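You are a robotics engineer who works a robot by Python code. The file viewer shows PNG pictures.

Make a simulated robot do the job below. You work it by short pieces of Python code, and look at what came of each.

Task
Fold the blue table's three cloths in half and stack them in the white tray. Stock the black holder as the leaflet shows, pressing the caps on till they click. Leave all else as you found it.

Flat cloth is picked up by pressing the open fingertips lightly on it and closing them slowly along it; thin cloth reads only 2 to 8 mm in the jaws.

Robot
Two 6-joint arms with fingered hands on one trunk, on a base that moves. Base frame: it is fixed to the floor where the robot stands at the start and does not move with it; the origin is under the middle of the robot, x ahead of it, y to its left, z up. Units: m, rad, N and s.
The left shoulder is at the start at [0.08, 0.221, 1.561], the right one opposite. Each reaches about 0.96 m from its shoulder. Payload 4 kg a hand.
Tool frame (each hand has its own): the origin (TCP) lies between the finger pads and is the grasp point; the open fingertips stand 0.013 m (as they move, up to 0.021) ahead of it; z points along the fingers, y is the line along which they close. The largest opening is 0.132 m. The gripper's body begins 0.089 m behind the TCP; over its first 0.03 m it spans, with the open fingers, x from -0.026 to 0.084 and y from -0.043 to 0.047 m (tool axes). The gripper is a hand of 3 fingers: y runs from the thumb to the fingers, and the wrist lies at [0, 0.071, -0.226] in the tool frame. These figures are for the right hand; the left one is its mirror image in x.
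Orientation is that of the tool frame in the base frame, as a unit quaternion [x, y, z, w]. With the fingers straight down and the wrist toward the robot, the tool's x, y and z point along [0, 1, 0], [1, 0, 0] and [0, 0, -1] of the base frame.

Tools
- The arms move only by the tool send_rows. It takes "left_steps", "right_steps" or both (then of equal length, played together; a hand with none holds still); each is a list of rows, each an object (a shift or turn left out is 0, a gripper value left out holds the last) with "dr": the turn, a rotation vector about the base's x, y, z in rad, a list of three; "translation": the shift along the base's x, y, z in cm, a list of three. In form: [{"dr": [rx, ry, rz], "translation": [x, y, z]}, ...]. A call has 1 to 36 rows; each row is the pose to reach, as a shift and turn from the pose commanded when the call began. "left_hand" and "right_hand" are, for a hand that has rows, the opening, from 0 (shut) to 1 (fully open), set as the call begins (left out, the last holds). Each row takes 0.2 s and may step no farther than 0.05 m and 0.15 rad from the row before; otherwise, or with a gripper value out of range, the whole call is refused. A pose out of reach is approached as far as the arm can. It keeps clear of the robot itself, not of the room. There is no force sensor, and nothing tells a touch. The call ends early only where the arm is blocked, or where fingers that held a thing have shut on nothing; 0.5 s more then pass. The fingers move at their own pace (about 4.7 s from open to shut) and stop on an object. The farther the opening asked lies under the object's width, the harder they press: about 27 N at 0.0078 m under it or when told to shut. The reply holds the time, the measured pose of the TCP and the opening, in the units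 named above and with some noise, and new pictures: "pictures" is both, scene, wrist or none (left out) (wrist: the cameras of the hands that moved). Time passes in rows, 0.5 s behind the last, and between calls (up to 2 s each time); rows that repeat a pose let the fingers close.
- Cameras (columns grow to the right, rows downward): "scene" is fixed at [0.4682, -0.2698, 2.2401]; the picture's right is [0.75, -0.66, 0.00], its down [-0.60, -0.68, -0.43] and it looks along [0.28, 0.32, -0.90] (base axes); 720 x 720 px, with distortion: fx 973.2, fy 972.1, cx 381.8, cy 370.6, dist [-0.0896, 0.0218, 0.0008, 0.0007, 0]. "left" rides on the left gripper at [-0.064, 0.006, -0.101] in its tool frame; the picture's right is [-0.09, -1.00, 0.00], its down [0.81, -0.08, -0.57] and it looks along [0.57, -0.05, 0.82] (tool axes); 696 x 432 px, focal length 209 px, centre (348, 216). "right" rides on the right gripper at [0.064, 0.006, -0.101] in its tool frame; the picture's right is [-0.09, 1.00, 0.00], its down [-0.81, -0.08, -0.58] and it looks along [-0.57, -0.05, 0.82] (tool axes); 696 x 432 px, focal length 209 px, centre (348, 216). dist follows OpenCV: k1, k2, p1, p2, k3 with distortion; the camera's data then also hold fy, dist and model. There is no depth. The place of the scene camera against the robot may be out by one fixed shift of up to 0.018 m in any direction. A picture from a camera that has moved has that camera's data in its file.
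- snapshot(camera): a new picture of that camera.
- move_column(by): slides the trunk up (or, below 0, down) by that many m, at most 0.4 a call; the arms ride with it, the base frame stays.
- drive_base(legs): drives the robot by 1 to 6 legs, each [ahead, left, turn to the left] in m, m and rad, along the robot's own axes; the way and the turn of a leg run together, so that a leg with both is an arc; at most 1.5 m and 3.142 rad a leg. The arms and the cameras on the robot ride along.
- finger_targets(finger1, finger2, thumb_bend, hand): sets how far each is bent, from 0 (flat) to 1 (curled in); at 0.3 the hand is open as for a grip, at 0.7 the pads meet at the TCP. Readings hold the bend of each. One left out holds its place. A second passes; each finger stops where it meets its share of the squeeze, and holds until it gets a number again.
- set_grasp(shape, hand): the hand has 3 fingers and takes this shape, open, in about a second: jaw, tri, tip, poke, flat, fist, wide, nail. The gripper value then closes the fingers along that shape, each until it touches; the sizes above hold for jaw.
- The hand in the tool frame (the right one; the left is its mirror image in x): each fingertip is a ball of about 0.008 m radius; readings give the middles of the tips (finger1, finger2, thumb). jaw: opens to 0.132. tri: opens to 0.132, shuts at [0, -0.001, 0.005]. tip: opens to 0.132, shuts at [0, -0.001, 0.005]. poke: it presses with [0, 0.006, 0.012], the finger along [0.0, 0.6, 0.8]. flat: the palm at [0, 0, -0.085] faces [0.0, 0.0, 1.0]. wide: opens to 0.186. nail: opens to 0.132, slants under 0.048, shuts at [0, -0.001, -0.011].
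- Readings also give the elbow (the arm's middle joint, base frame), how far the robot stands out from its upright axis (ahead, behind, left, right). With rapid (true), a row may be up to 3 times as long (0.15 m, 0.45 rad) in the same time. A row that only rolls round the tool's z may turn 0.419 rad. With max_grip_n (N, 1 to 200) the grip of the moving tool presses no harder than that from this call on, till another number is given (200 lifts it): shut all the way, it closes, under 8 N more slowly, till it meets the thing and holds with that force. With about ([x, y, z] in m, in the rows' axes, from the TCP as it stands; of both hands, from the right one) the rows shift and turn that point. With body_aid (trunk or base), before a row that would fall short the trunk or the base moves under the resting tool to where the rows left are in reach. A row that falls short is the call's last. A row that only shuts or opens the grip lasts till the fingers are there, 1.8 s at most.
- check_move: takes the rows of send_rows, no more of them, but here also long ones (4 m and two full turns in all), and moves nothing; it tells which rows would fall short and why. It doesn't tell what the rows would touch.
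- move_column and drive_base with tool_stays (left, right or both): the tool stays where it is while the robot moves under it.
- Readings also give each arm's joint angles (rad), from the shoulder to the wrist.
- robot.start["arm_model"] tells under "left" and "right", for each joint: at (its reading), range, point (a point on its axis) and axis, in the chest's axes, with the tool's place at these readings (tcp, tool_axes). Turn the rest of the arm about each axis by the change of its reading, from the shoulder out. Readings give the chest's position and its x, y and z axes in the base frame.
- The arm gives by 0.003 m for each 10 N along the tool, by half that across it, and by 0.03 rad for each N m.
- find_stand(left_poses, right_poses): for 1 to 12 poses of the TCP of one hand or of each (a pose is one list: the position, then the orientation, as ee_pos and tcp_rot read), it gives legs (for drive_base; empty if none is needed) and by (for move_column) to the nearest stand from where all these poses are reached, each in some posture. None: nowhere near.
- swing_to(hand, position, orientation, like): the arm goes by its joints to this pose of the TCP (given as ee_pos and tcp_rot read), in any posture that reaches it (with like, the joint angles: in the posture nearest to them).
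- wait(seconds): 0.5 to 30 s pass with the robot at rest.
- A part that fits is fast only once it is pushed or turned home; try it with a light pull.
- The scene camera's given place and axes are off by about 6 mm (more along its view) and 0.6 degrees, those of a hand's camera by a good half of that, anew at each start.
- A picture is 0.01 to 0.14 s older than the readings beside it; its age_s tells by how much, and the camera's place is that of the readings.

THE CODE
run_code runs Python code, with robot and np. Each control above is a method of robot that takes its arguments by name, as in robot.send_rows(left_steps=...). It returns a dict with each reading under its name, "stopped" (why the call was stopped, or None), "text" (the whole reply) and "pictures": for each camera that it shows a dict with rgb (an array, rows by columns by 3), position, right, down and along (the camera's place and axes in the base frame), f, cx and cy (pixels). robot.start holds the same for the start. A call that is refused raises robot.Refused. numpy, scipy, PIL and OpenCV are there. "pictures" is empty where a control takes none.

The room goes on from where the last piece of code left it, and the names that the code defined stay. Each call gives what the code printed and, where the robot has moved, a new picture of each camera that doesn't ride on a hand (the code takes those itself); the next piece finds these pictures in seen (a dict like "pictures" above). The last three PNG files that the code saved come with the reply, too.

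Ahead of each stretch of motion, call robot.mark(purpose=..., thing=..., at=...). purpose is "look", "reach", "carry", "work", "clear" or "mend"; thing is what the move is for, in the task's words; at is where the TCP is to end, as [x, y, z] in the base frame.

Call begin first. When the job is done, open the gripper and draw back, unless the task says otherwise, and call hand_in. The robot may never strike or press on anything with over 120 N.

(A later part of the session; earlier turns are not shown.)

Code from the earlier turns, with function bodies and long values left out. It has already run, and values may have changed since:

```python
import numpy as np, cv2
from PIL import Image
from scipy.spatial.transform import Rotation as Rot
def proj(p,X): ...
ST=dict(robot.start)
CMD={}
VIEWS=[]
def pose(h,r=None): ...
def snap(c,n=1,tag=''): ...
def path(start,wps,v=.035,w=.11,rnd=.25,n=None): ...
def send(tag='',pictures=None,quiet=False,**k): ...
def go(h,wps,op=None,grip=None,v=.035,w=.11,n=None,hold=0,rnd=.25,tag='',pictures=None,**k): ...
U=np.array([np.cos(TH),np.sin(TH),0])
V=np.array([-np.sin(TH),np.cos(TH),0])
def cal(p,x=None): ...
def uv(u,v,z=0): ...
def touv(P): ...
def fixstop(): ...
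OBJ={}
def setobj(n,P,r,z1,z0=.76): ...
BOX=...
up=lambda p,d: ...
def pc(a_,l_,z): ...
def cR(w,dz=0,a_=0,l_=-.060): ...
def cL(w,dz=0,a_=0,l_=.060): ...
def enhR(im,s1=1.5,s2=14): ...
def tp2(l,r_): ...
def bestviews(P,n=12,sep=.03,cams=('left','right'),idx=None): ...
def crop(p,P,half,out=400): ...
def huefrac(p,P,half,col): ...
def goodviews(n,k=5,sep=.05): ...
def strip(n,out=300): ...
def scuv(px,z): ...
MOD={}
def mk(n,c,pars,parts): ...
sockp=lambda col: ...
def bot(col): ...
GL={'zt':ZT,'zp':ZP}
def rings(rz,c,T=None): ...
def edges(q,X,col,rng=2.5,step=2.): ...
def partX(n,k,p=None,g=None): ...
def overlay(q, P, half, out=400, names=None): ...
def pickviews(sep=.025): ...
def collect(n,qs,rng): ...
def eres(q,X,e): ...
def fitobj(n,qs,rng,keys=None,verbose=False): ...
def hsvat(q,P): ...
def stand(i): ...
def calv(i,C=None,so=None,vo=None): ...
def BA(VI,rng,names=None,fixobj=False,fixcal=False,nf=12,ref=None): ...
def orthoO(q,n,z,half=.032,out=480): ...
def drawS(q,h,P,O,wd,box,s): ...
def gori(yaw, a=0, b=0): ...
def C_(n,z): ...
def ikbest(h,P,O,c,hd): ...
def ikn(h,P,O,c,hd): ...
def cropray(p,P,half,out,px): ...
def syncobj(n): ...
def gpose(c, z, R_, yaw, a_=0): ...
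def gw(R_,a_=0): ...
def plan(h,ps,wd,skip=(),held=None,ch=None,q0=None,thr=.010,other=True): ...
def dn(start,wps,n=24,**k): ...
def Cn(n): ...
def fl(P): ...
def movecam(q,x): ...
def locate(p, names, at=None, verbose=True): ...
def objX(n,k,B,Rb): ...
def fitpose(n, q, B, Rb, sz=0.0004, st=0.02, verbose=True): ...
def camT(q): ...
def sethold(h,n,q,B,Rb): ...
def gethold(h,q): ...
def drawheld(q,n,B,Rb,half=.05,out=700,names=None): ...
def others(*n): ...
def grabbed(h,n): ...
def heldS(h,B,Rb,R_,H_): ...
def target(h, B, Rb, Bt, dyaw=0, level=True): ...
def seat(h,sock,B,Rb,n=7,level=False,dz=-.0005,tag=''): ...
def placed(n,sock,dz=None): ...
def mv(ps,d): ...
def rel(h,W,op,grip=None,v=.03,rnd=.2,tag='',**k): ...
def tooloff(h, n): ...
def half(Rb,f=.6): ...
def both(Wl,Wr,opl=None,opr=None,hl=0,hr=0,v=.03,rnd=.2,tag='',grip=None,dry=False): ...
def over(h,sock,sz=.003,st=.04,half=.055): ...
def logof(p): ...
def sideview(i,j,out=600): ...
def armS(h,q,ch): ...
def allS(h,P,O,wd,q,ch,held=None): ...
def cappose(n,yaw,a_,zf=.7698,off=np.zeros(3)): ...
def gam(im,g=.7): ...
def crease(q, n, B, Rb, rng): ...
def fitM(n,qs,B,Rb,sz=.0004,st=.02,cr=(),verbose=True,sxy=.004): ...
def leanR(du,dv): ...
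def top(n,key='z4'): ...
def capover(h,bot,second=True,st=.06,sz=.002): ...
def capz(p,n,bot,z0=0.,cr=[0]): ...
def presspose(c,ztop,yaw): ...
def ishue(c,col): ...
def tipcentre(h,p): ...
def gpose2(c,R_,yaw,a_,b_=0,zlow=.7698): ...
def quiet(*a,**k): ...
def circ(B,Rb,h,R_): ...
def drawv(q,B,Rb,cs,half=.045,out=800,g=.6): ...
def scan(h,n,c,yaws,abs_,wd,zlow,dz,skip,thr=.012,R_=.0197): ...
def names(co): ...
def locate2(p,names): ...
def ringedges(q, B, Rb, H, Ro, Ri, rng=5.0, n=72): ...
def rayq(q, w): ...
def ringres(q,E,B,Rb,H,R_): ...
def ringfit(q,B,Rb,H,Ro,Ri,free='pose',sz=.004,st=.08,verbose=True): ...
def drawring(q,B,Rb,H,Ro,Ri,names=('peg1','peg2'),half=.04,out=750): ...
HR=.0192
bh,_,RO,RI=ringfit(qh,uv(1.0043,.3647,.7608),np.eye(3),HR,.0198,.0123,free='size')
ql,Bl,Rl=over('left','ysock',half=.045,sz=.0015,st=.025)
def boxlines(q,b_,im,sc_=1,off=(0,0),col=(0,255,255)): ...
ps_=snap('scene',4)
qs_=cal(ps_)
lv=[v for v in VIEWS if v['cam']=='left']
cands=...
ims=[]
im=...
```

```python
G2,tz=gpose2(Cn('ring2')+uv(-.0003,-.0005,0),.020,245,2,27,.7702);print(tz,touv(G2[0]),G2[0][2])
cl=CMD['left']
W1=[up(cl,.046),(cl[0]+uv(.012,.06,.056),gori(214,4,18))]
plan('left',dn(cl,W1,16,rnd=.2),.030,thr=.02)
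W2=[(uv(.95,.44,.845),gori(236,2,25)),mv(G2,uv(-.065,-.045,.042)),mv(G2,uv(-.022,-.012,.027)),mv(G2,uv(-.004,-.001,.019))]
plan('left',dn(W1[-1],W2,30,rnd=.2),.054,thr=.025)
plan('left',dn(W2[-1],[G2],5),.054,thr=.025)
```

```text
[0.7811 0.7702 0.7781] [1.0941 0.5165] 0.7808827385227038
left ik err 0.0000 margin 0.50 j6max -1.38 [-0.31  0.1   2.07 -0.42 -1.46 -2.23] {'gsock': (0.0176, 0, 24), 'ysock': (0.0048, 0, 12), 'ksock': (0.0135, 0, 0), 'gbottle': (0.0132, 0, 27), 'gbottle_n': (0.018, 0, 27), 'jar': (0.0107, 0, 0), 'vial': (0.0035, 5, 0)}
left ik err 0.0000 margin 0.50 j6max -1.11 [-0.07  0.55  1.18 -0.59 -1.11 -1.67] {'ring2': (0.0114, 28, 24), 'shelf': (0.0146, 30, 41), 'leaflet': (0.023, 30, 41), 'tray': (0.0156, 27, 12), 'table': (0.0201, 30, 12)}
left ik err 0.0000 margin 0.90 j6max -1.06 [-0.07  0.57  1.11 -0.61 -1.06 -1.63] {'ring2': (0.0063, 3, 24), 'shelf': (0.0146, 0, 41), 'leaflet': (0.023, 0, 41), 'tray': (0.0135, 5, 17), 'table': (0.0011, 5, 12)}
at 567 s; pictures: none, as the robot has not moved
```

```python
robot.mark(purpose='clear',thing='vial',at=[float(x) for x in W1[-1][0]])
ps=[CMD['left']]*2+path(CMD['left'],W1,.024,.11,.2)
send(left=ps,left_hand=.032/.132,max_grip_n=200);fixstop()
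p=snap('right',6);qr,sh=locate(p,others('ring1'));Br,Rr=gethold('right',qr)
Br,Rr,_,_=ringfit(qr,Br,Rr,HR,RO,RI);print((touv(Br)-touv(Cn('peg2')))*1e3)
pl=snap('left',4)
Image.fromarray(np.hstack([gam(pl['rgb'],.8),gam(p['rgb'],.8)])).save('h.png')
```

```text
left t=570.4 P [0.9074 0.2908 0.8613] err mm [-0.3  0.6 -0.9] rot [0.002 0.002 0.001] w 0.032 q [-0.32  0.09  2.08 -0.42 -1.46 -2.22] stop None
cam corr at tcp (u,v,z) mm [ 0.67  0.03 -0.51] rot mrad [ 0.4 -0.6 -0.8] n 84 med 0.4
ring base [0.8516 0.1465] 0.8012 lean [ 1.7 -1. ] R 0.02013 0.01207 n 72 72 med px 0.15
[ 0.0919 -0.9218]
at 570 s; pictures: scene, h.png
```

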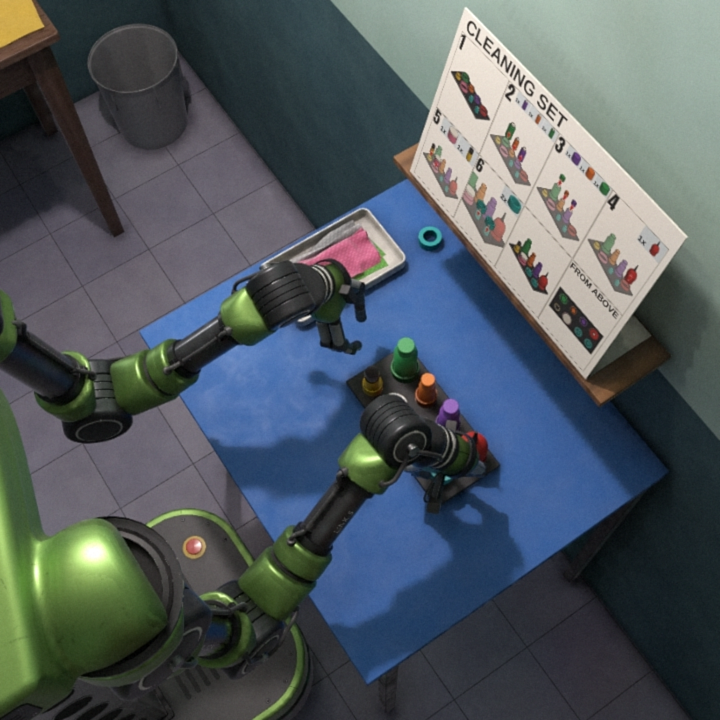

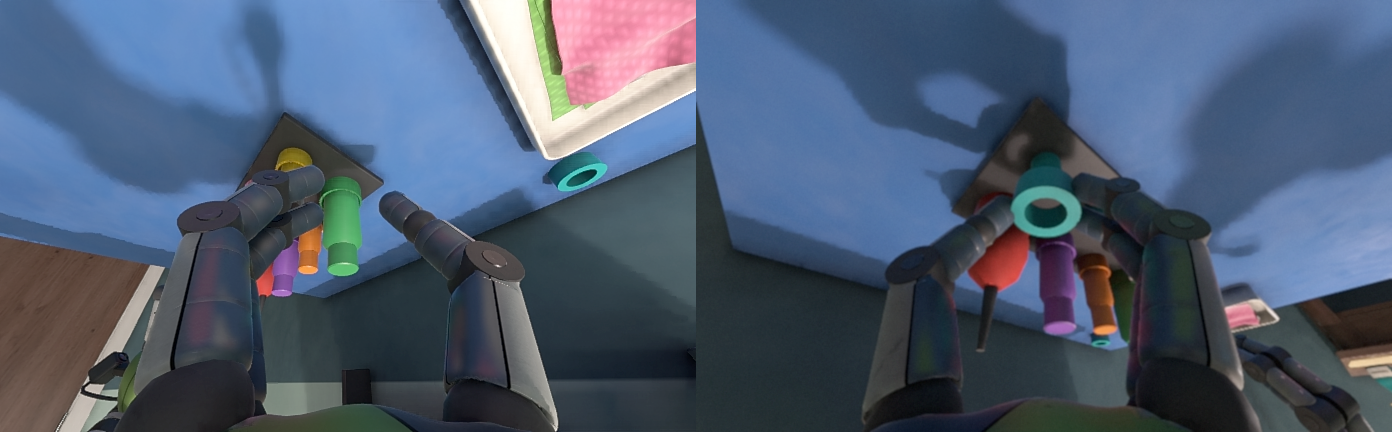

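```python
print(ST['right_width'])
p=snap('right',8);qr,sh=locate(p,others('ring1'));B3,R3,_,_=ringfit(qr,Br,Rr,HR,RO,RI);print((touv(B3)-touv(Cn('peg2')))*1e3)
Br=(Br+B3)/2;sethold('right','ring1',qr,Br,R3)
T1=target('right',Br,half(R3,.8),C_('peg2',GL['zp']+.0002),0,True);T0=(np.r_[T1[0][:2],CMD['right'][0][2]-.002],T1[1])
pl_=path(CMD['left'],W2,.022,.11,.2);n=len(pl_);print(n)
pr_=[T0,up(T0,-.001)]+path(up(T0,-.001),[T1],n=n-2)
robot.mark(purpose='carry',thing='teal ring onto its peg (right hand); the left reaches for the other ring',at=[float(x) for x in T1[0]])
send(left=pl_,right=pr_,left_hand=.054/.132);fixstop()
p=snap('right',6);qr,sh=locate(p,others('ring1'));Br,Rr=gethold('right',qr);print('pred',Br[2])
Br,Rr,_,_=ringfit(qr,Br,Rr,HR,RO,RI);print((touv(Br)-touv(Cn('peg2')))*1e3)
pl=snap('left',6);ql,shl=locate2(pl,others('ring2'))
b2,_,RO2,RI2=ringfit(ql,C_('ring2',GL['zt']),np.eye(3),HR,RO,RI,free='size')
P,O=pose('left');P=P+shl;t=(.0045-(O.T@(b2-P))[2])/O[2,2];print('axis in tool',O.T@(b2+[0,0,t]-P)*1e3)
Image.fromarray(np.hstack([drawring(ql,b2,np.eye(3),HR,RO2,RI2,half=.06),drawring(qr,Br,Rr,HR,RO,RI)])).save('g.png')
Image.fromarray(np.hstack([gam(pl['rgb'],.8),gam(p['rgb'],.8)])).save('h.png')
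```

```text
0.0316
cam corr at tcp (u,v,z) mm [ 0.54 -0.08 -0.48] rot mrad [ 0.4 -0.5 -1.1] n 81 med 0.43
ring base [0.8514 0.1463] 0.8013 lean [ 1.8 -0.9] R 0.02013 0.01207 n 72 72 med px 0.14
[-0.1438 -1.114 ]
14
left t=573.6 P [1.145  0.3785 0.7991] err mm [-0.2  0.7 -0.8] rot [0.001 0.002 0.001] w 0.0536 q [-0.07  0.54  1.21 -0.59 -1.13 -1.68] stop None
right t=573.6 P [0.8655 0.0394 0.7861] err mm [-0.9  1.5 -0.8] rot [-0.004  0.001  0.002] w 0.032 q [-0.24  0.04  1.94 -0.52 -1.44 -2.15] stop None
cam corr at tcp (u,v,z) mm [ 0.31 -0.83  0.14] rot mrad [-0.9  1.1 -2.5] n 79 med 0.26
pred 0.7695378475002512
ring base [0.8506 0.1469] 0.7699 lean [ 0.4 -0.1] R 0.02013 0.01207 n 72 40 med px 0.18
[-0.8894 -0.4996]
no landmarks
ring base [1.0952 0.5163] 0.7608 lean [0. 0.] R 0.01965 0.01219 n 59 65 med px 0.1
axis in tool [ 2.3973 -1.9149  4.5   ]
at 574 s; pictures: scene, g.png, h.png
```

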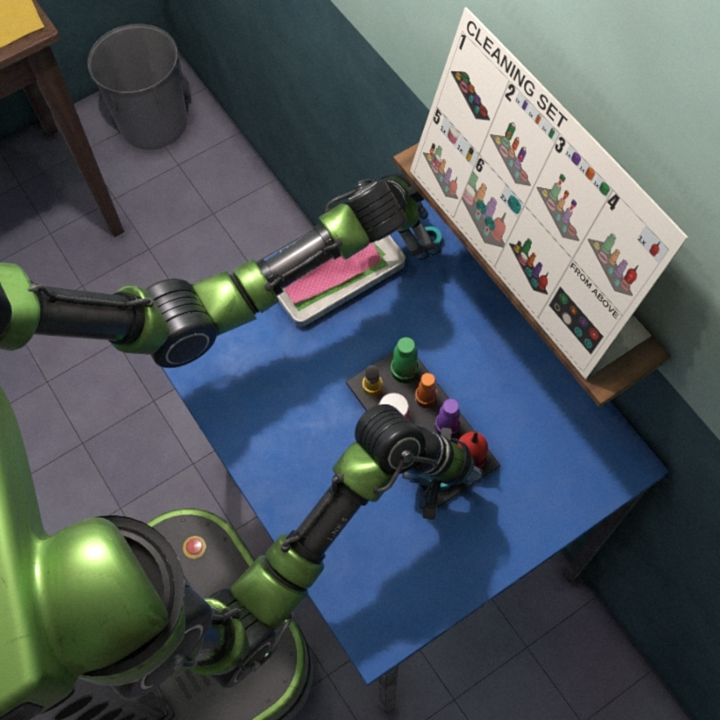

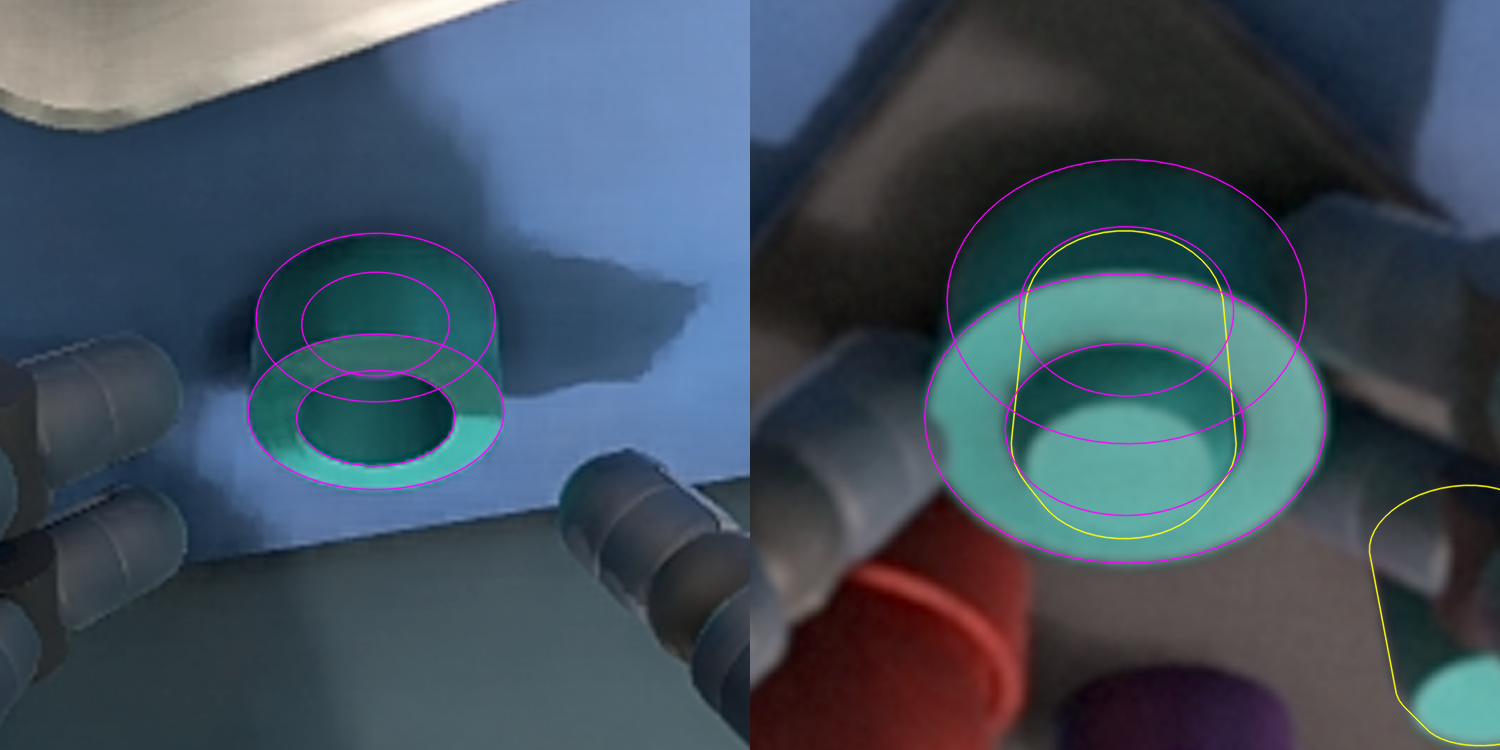

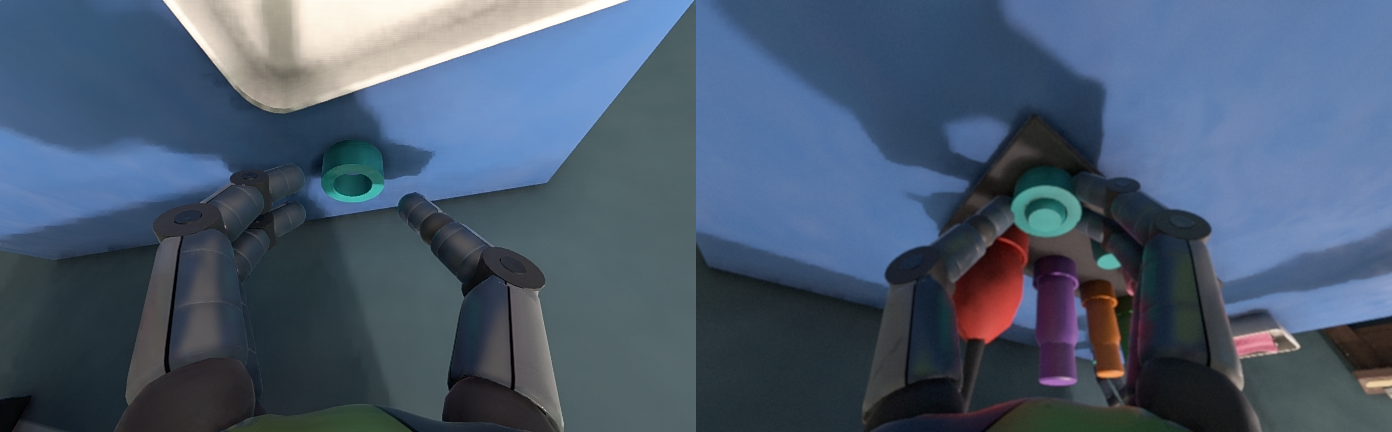

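```python
P,O=pose('left');Pf=P+shl+(G2[0]-CMD['left'][0])
t=(.0045-(O.T@(b2-Pf))[2])/O[2,2];ax_=O.T@(b2+[0,0,t]-Pf);print('axis at the planned end',ax_*1e3)
A_=np.stack([U,V,[0,0,1.]],1)
# horizontal shift d and height t so that the axis point is (0,.0012,.0045) in the tool
want=Pf+O@np.array([0,.0012,.0045]);d=np.r_[(b2-want)[:2],0];print('shift mm',touv(d)*1e3)
G2b=up(mv(G2,d),.0004)
plan('left',dn(CMD['left'],[G2b],5),.054,thr=.02)
setobj('ring_on2',Cn('peg2'),.0202,.7875)
c0=CMD['right']
Wr=[up(c0,.035),mv(c0,uv(-.03,-.03,.075)),(uv(.76,.0,.90),gori(160,3,-5))]
plan('right',dn(c0,Wr,24,rnd=.2),.046,thr=.02,other=False)
```

```text
axis at the planned end [-1.2421  0.6791  4.5   ]
shift mm [-0.7927  0.9424]
left ik err 0.0000 margin 0.89 j6max -1.06 [-0.06  0.56  1.12 -0.6  -1.06 -1.64] {'ring2': (0.0068, 3, 24), 'shelf': (0.0146, 0, 41), 'tray': (0.0126, 5, 16), 'table': (0.0015, 5, 12)}
right ik err 0.0011 margin 0.00 j6max -1.44 [ 0.25 -0.04  2.41 -0.01 -1.61 -3.  ] {'rsock': (0.0105, 0, 24), 'peg1': (0.0133, 0, 14), 'peg2': (0.0087, 0, 0), 'blower': (0.011, 0, 24), 'ring_on2': (-0.0002, 0, 0), 'holder': (0.0029, 0, 0), 'table': (0.0103, 0, 0)}
at 574 s; pictures: none, as the robot has not moved
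```

```python
c1=up(c0,-.0008)
Wr=[up(c0,.035),mv(c0,uv(-.025,-.03,.075)),(uv(.785,.01,.90),gori(132,2,-6))]
plan('right',dn(c0,Wr,24,rnd=.2),.046,thr=.012,other=False)
pr_=[c1,c1]+path(c1,Wr,.025,.11,.2);n=len(pr_)
pl_=path(CMD['left'],[G2b],n=6);pl_=pl_+[pl_[-1]]*(n-6)
robot.mark(purpose='reach',thing='second teal ring (left hand); the right lets go and draws back',at=[float(x) for x in G2b[0]])
send(left=pl_,right=pr_,right_hand=.046/.132,max_grip_n=200);fixstop()
pl=snap('left',6);ql,shl=locate2(pl,others('ring2'))
b2,_,_,_=ringfit(ql,b2,np.eye(3),HR,RO2,RI2,free='size')
P,O=pose('left');P=P+shl;t=(.0045-(O.T@(b2-P))[2])/O[2,2];print('axis in tool',O.T@(b2+[0,0,t]-P)*1e3,np.array(ST['left_fingertips'])[:,2])
Image.fromarray(drawring(ql,b2,np.eye(3),HR,RO2,RI2,half=.06)).save('g.png')
```

```text
right ik err 0.0000 margin 0.24 j6max -1.44 [ 0.09  0.04  2.33 -0.42 -1.72 -2.55] {'rsock': (0.0105, 0, 24), 'peg2': (0.0087, 0, 0), 'blower': (0.011, 0, 24), 'ring_on2': (-0.0002, 0, 0), 'holder': (0.0029, 0, 0), 'table': (0.0103, 0, 0)}
left t=576.6 P [1.1482 0.38   0.7812] err mm [-0.4  0.6 -0.1] rot [0.    0.002 0.003] w 0.054 q [-0.06  0.55  1.15 -0.6  -1.08 -1.64] stop None
right t=576.6 P [ 0.7797 -0.0857  0.8993] err mm [-0.6  0.7 -0.7] rot [-0.002 -0.    -0.   ] w 0.0456 q [ 0.09  0.02  2.34 -0.42 -1.72 -2.55] stop None
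no landmarks
ring base [1.0951 0.5163] 0.7608 lean [0. 0.] R 0.0196 0.01215 n 62 70 med px 0.1
axis in tool [0.0515 1.0111 4.5   ] [0.0046 0.0054 0.0041]
at 577 s; pictures: scene, g.png
```

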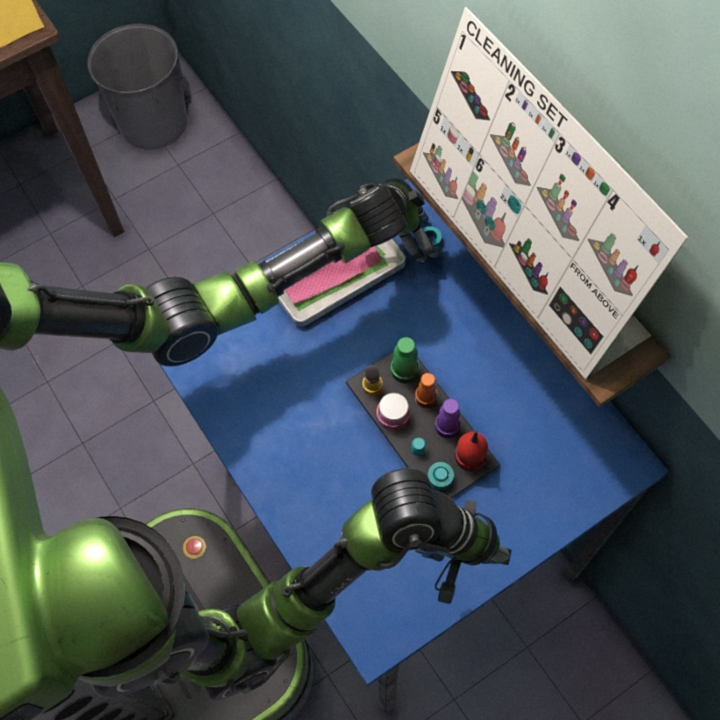

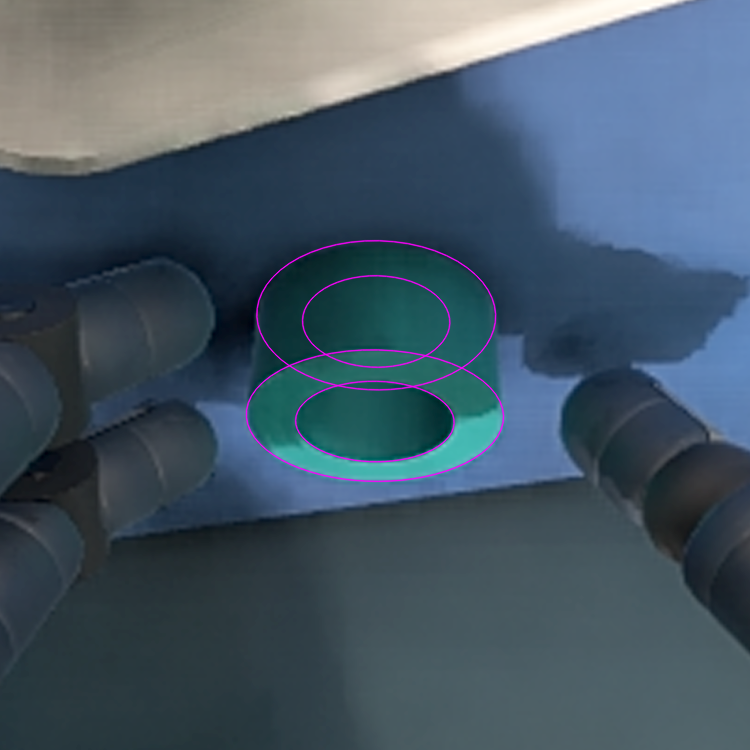

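```python
go('left',[up(CMD['left'],-.0009)],op=0,grip=12,n=1)
print(ST['left_width'],ST['left_fingertips'])
pl=snap('left',6);ql,shl=locate2(pl,others('ring2'))
Bl,Rl,_,_=ringfit(ql,b2,np.eye(3),HR,RO2,RI2,sz=.002)
Image.fromarray(drawring(ql,Bl,Rl,HR,RO2,RI2,half=.045,out=850)).save('g.png')
```

```text
left t=578.3 P [1.1484 0.3806 0.7802] err mm [-0.2  1.2 -0.2] rot [0.    0.002 0.003] w 0.0352 q [-0.06  0.55  1.14 -0.6  -1.07 -1.64] stop None
0.0352 [[-0.0127, 0.0267, 0.0039], [0.0123, 0.0256, 0.0055], [0.0, -0.0237, 0.0032]]
no landmarks
ring base [1.0951 0.516 ] 0.7607 lean [-0.3 -0.3] R 0.01965 0.01219 n 57 60 med px 0.09
at 578 s; pictures: scene, g.png
```

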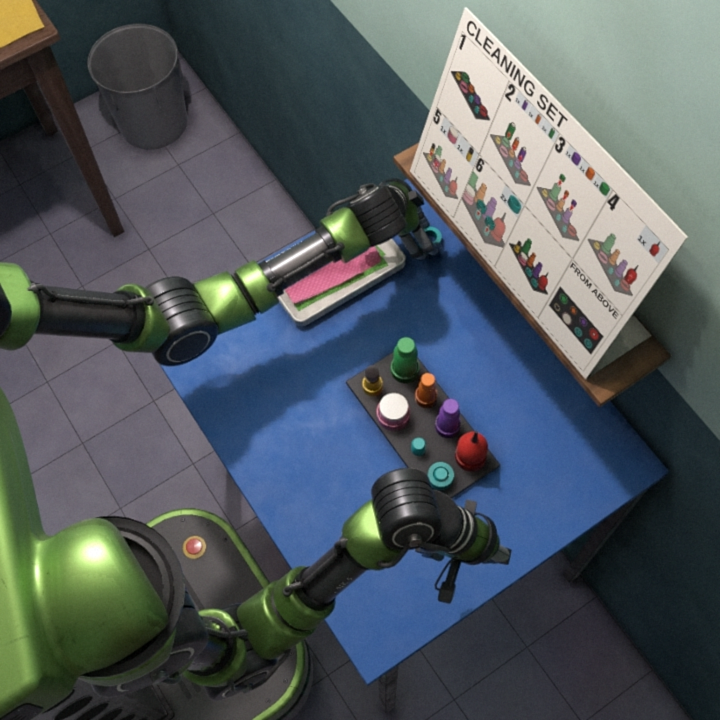

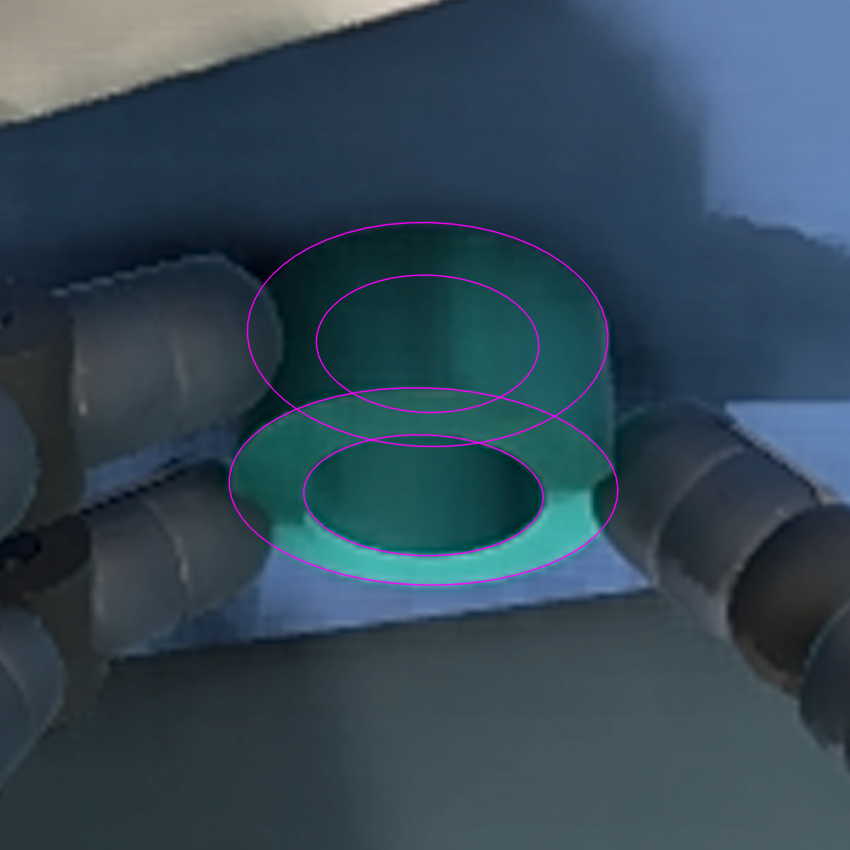

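```python
sethold('left','ring2',ql,Bl,Rl);MOD['ring2']['gone']=True;OBJ.pop('ring2',None)
Bl_=Bl-uv(.0008,0,0)
TL=target('left',Bl_,Rl,C_('peg1',.7944+.008)-uv(0,.0003,0),-31,level=True)
c0=CMD['left'];hs=heldS('left',Bl_,Rl,.02,.019)
W1=[mv(c0,uv(-.003,-.004,.012)),mv(c0,uv(-.035,-.04,.028)),(uv(1.0,.445,.826),Rot.from_euler('z',-8,degrees=True).as_matrix()@c0[1])]
plan('left',dn(c0,W1,16,rnd=.2),.035,held=hs,thr=.02)
W2=[(uv(.935,.40,.888),Rot.from_euler('z',-18,degrees=True).as_matrix()@c0[1]),(uv(.865,.315,.893),TL[1]),mv(TL,uv(-.006,.012,.048)),TL]
plan('left',dn(W1[-1],W2,30,rnd=.2),.035,held=hs,thr=.02)
plan('left',dn(TL,[up(TL,-.034)],4),.044,thr=.02)
robot.mark(purpose='carry',thing='second teal ring',at=[float(x) for x in up(TL,-.034)[0]])
go('left',W1,v=.02,rnd=.2);fixstop()
pl=snap('left',6);ql,shl=locate2(pl,others('ring2'));Bl,Rl=gethold('left',ql);print('pred',touv(Bl),Bl[2],np.degrees([Rl[:,2]@U,Rl[:,2]@V]))
Bl,Rl,_,_=ringfit(ql,Bl,Rl,HR,RO2,RI2,sz=.003)
Image.fromarray(drawring(ql,Bl,Rl,HR,RO2,RI2,half=.045,out=850)).save('g.png')
```

```text
left ik err 0.0000 margin 0.73 j6max -1.06 [-0.19  0.32  1.62 -0.53 -1.28 -1.81] {'tray': (0.0082, 8, 46), 'table': (-0.0099, 0, 46)}
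left ik err 0.0000 margin 0.51 j6max -1.28 [-0.68  0.19  1.8  -0.58 -1.37 -1.75] {'peg1': (-0.0018, 30, 46), 'pbottle': (0.0136, 30, 26), 'pbottle_n': (0.0169, 30, 26), 'obottle_n': (0.0196, 30, 30), 'gbottle_n': (-0.0009, 14, 46)}
left ik err 0.0000 margin 0.64 j6max -1.29 [-0.69  0.16  1.73 -0.59 -1.29 -1.7 ] {'psock': (0.008, 4, 24), 'ksock': (0.0175, 4, 27), 'peg1': (0.0107, 4, 24), 'peg2': (0.0183, 4, 0), 'pbottle': (0.012, 4, 25), 'pbottle_n': (0.0154, 4, 25), 'obottle': (0.0134, 4, 30), 'obottle_n': (0.0135, 3, 31), 'jar': (0.0112, 4, 29), 'ring_on2': (0.0094, 4, 0), 'holder': (0.0012, 4, 12), 'table': (0.0086, 4, 12)}
left t=580.6 P [1.0472 0.3197 0.8252] err mm [ 0.2  0.8 -0.8] rot [0.004 0.001 0.003] w 0.034 q [-0.19  0.31  1.64 -0.54 -1.29 -1.81] stop None
cam corr at tcp (u,v,z) mm [-0.12 -0.43 -0.18] rot mrad [-0.3  0.3 -0.3] n 36 med 0.11
pred [1.0008 0.4425] 0.8056750006046038 [-0.3949 -0.4792]
ring base [1.0014 0.4431] 0.8045 lean [ 0.3 -1.9] R 0.01965 0.01219 n 59 53 med px 0.14
at 581 s; pictures: scene, g.png
```

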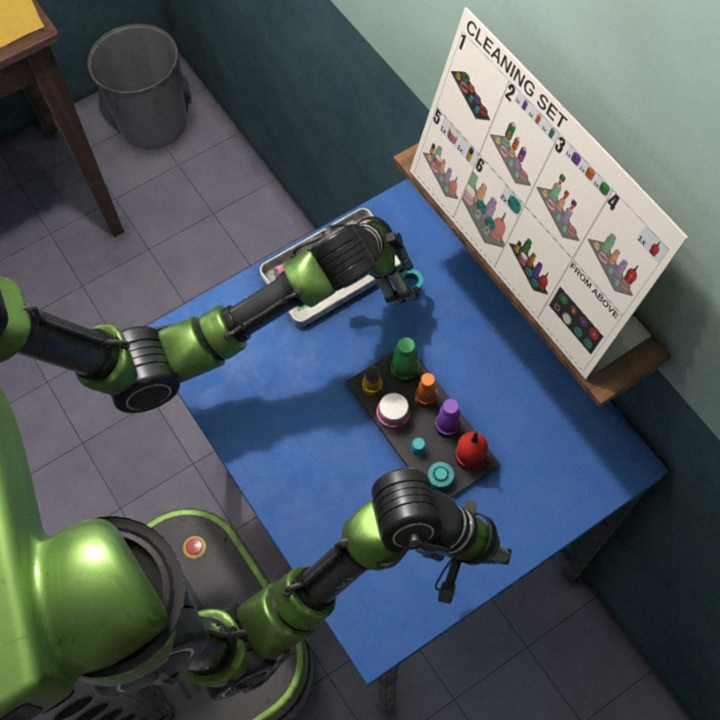

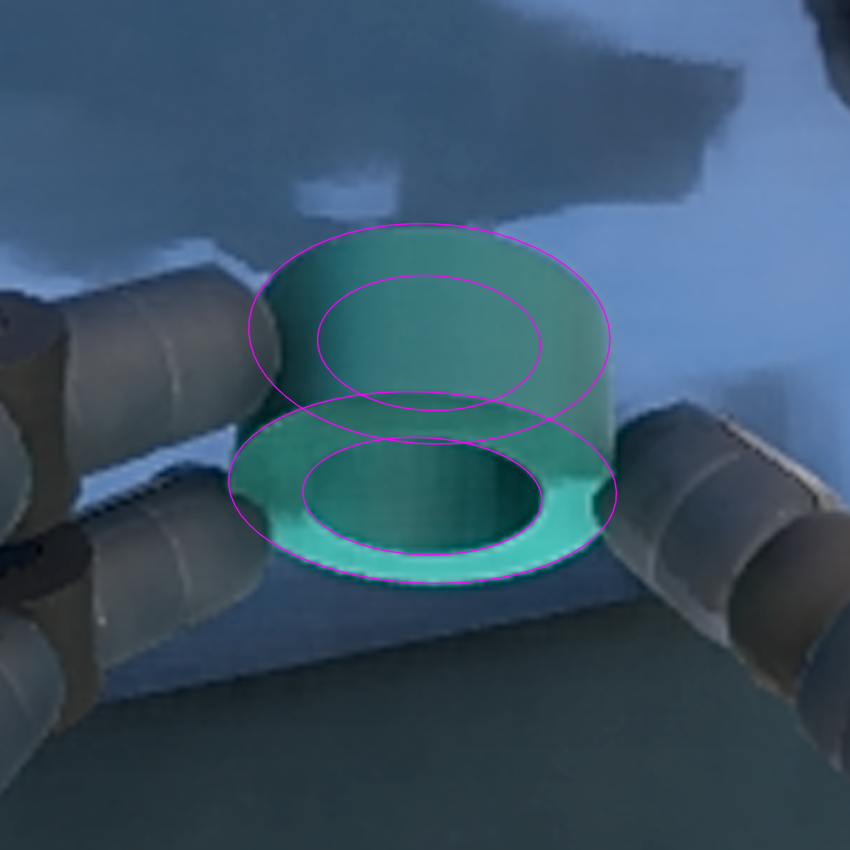

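```python
W2=[(uv(.925,.42,.885),Rot.from_euler('z',-18,degrees=True).as_matrix()@c0[1]),(uv(.848,.335,.892),TL[1]),mv(TL,uv(-.006,.016,.050)),TL]
s=quiet('left',dn(CMD['left'],W2,30,rnd=.2),.035,held=hs,thr=.02);print(s)
if 'gbottle' not in s:
    go('left',W2,v=.022,rnd=.2);fixstop()
    pl=snap('left',8);ql,shl=locate2(pl,others('ring2'));Bl,Rl=gethold('left',ql);print('pred',(touv(Bl)-touv(Cn('peg1')))*1e3,Bl[2],np.degrees([Rl[:,2]@U,Rl[:,2]@V]))
    Bl2,Rl2,_,_=ringfit(ql,Bl,Rl,HR,RO2,RI2,sz=.001,st=.04);print((touv(Bl2)-touv(Cn('peg1')))*1e3)
    Image.fromarray(drawring(ql,Bl2,Rl2,HR,RO2,RI2,half=.045,out=850)).save('g.png');Image.fromarray(gam(pl['rgb'],.8)).save('h.png')
```

```text
left ik err 0.0000 margin 0.44 j6max -1.28 [-0.68  0.19  1.8  -0.58 -1.37 -1.75] {'peg1': (-0.0018, 30, 46), 'pbottle': (0.0136, 30, 26), 'pbottle_n': (0.0169, 30, 26), 'obottle_n': (0.0196, 30, 30), 'gbottle_n': (0.0178, 13, 46)}
at 581 s; pictures: none, as the robot has not moved
```

```python
go('left',W2,v=.022,rnd=.2);fixstop()
pl=snap('left',8);ql,shl=locate2(pl,others('ring2'));Bl,Rl=gethold('left',ql);print('pred',(touv(Bl)-touv(Cn('peg1')))*1e3,Bl[2],np.degrees([Rl[:,2]@U,Rl[:,2]@V]))
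Bl2,Rl2,_,_=ringfit(ql,Bl,Rl,HR,RO2,RI2,sz=.001,st=.04);print((touv(Bl2)-touv(Cn('peg1')))*1e3)
Image.fromarray(drawring(ql,Bl2,Rl2,HR,RO2,RI2,half=.045,out=850)).save('g.png');Image.fromarray(gam(pl['rgb'],.8)).save('h.png')
```

```text
left t=585.2 P [0.8706 0.1024 0.8212] err mm [-0.6 -0.3 -0.8] rot [ 0.001  0.001 -0.002] w 0.032 q [-0.69  0.18  1.82 -0.58 -1.37 -1.75] stop None
cam corr at tcp (u,v,z) mm [-0.39  0.11  0.15] rot mrad [ 0.1 -0.2  0.9] n 67 med 0.26
pred [-1.7661 -2.1664] 0.8021499548290139 [-0.1199  0.0183]
ring base [0.8461 0.2099] 0.8016 lean [  1.1 -11.8] R 0.01965 0.01219 n 35 49 med px 0.19
[-5.7601  2.5231]
at 585 s; pictures: scene, g.png, h.png
```

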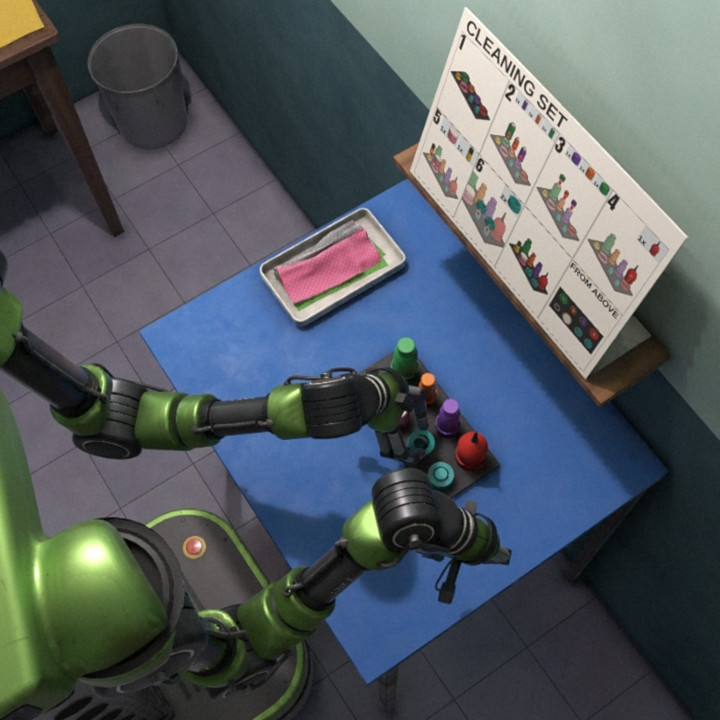

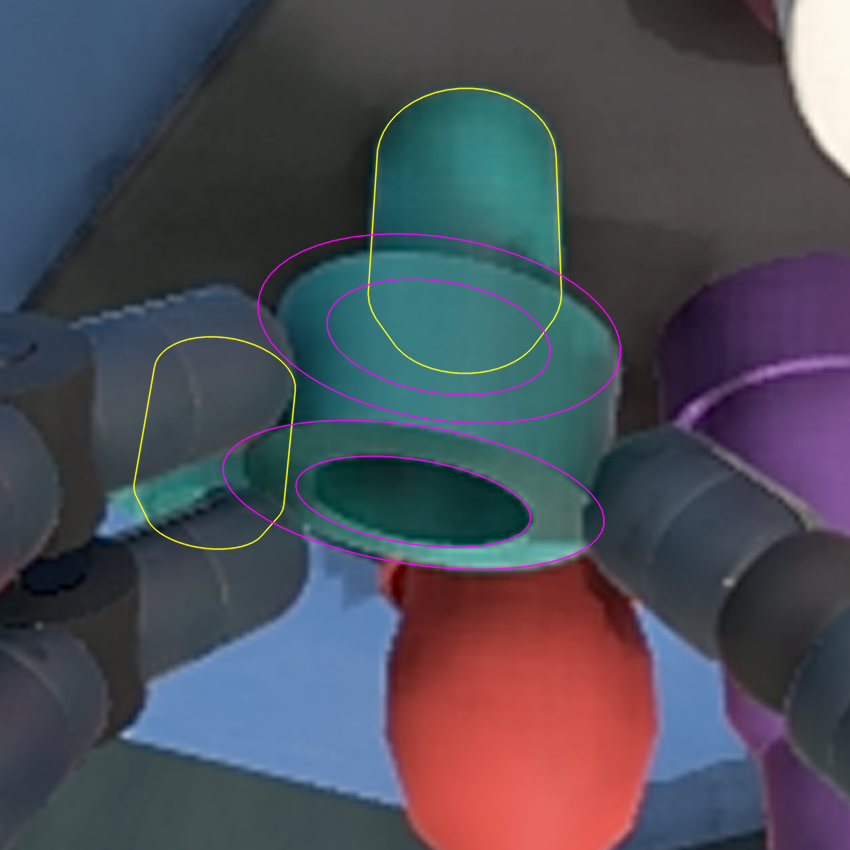

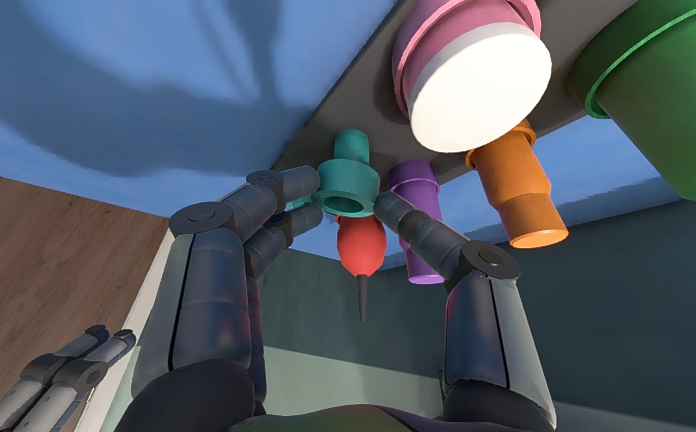

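```python
print(ST['left_width'],ST['left_fingertips'])
B3,R3,_,_=ringfit(ql,Bl2,Rl2,HR,RO2,RI2,sz=.01,st=.15);B3,R3,_,_=ringfit(ql,B3,R3,HR,RO2,RI2,sz=.01,st=.15);print((touv(B3)-touv(Cn('peg1')))*1e3)
pr=snap('right',3);qr,_=locate2(pr,others('ring2'))
Image.fromarray(np.hstack([drawring(ql,B3,R3,HR,RO2,RI2,half=.045,out=850),drawring(qr,B3,R3,HR,RO2,RI2,half=.045,out=850)])).save('g.png');Image.fromarray(gam(pr['rgb'],.8)).save('h.png')
```

```text
0.032 [[-0.0118, 0.026, 0.0051], [0.0115, 0.0238, 0.0049], [-0.0004, -0.021, 0.0031]]
ring base [0.8514 0.2056] 0.7976 lean [ -1.  -12.6] R 0.01965 0.01219 n 36 60 med px 0.13
ring base [0.8517 0.2053] 0.7974 lean [ -1.1 -12.5] R 0.01965 0.01219 n 37 60 med px 0.13
[-0.2009 -2.1157]
cam corr at tcp (u,v,z) mm [ 0.47 -0.77 -0.21] rot mrad [-2.2 -0.6 -2.3] n 51 med 0.45
at 585 s; pictures: g.png, h.png
```

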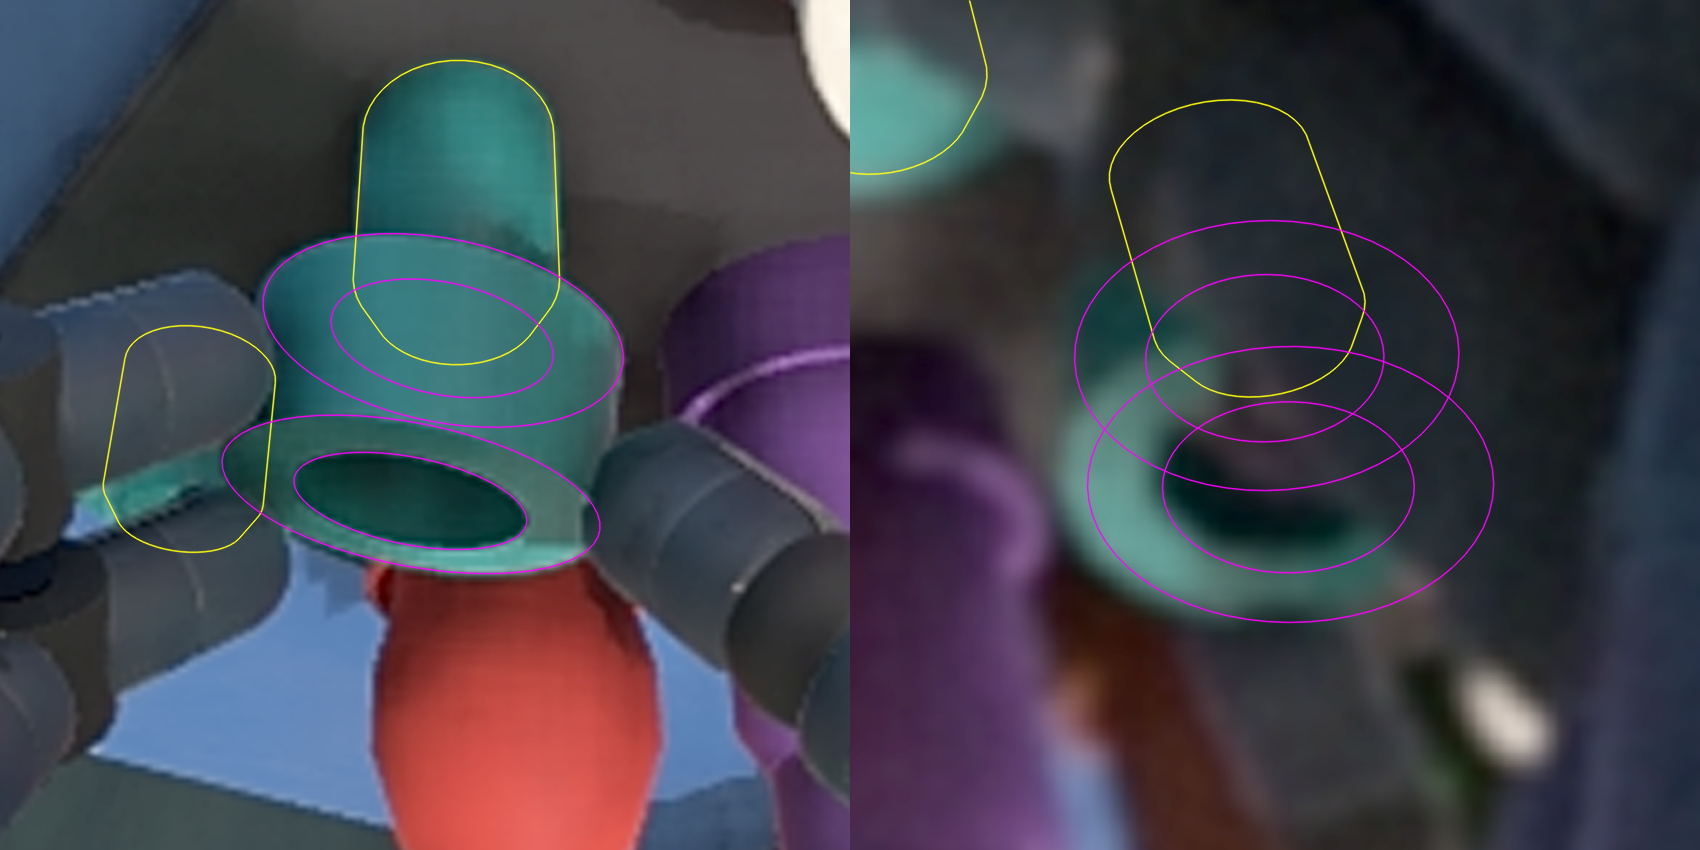

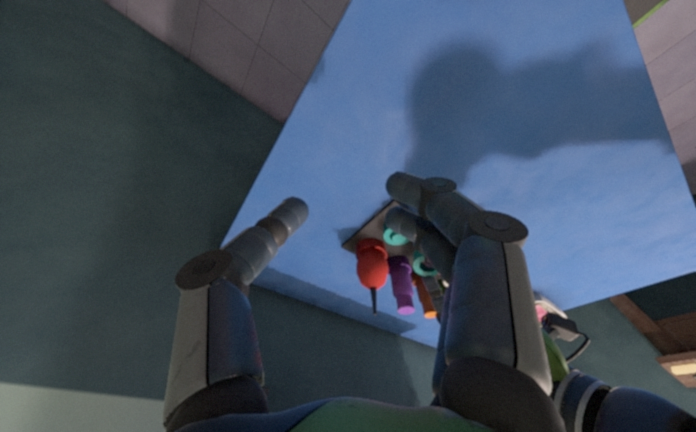

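```python
ps_=snap('scene',6);qs_=cal(ps_)
bs,_,ros,ris=ringfit(qs_,C_('peg2',GL['zp']),np.eye(3),HR,RO,RI,free='size');print('scene offset on the placed ring mm',(touv(bs)-touv(Cn('peg2')))*1e3)
qs2=movecam(qs_,np.r_[C_('peg2',GL['zp'])-bs,0,0,0])
ray=(B3+R3[:,2]*HR-ql['position']);ray/=np.linalg.norm(ray);print('ray',touv(ray),ray[2])
P,O=pose('left');T_=np.array(ST['left_fingertips'])@O.T+P+shl
def tipgap(T_,B,R_):
    x=(T_-B)@R_;r=np.hypot(x[:,0],x[:,1])-.0199;z=x[:,2]-HR;return np.where((r>0)&(z>0),np.hypot(r,z),np.maximum(r,z))-.008,x[:,2]
ims=[]
for d in(0,.002,.004,.006):
    Bd=B3+ray*d;g_,z_=tipgap(T_,Bd,R3);print(d,((touv(Bd)-touv(Cn('peg1')))*1e3).round(1),Bd[2].round(4),'tip gaps mm',(g_*1e3).round(1),'tip heights',(z_*1e3).round(1))
    ims.append(np.vstack([drawring(qs2,Bd,R3,HR,RO2,RI2,half=.04,out=450),drawring(qr,Bd,R3,HR,RO2,RI2,half=.04,out=450)]))
Image.fromarray(np.hstack(ims)).save('g.png')
```

```text
ring base [0.8518 0.1474] 0.7682 lean [0. 0.] R 0.02034 0.01319 n 72 31 med px 0.09
scene offset on the placed ring mm [0.2532 0.0577]
ray [ 0.5211 -0.6787] -0.5176047765585555
0 [-0.2 -2.1] 0.7974 tip gaps mm [-1.7  1.2 -2.1] tip heights [14.7 28.4 17.5]
0.002 [ 0.8 -3.5] 0.7963 tip gaps mm [-0.7  1.9 -1.6] tip heights [15.5 29.1 18.2]
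0.004 [ 1.9 -4.8] 0.7953 tip gaps mm [ 0.4  2.7 -1. ] tip heights [16.2 29.9 19. ]
0.006 [ 2.9 -6.2] 0.7942 tip gaps mm [ 1.5  3.4 -0.3] tip heights [16.9 30.6 19.7]
at 585 s; pictures: g.png
```

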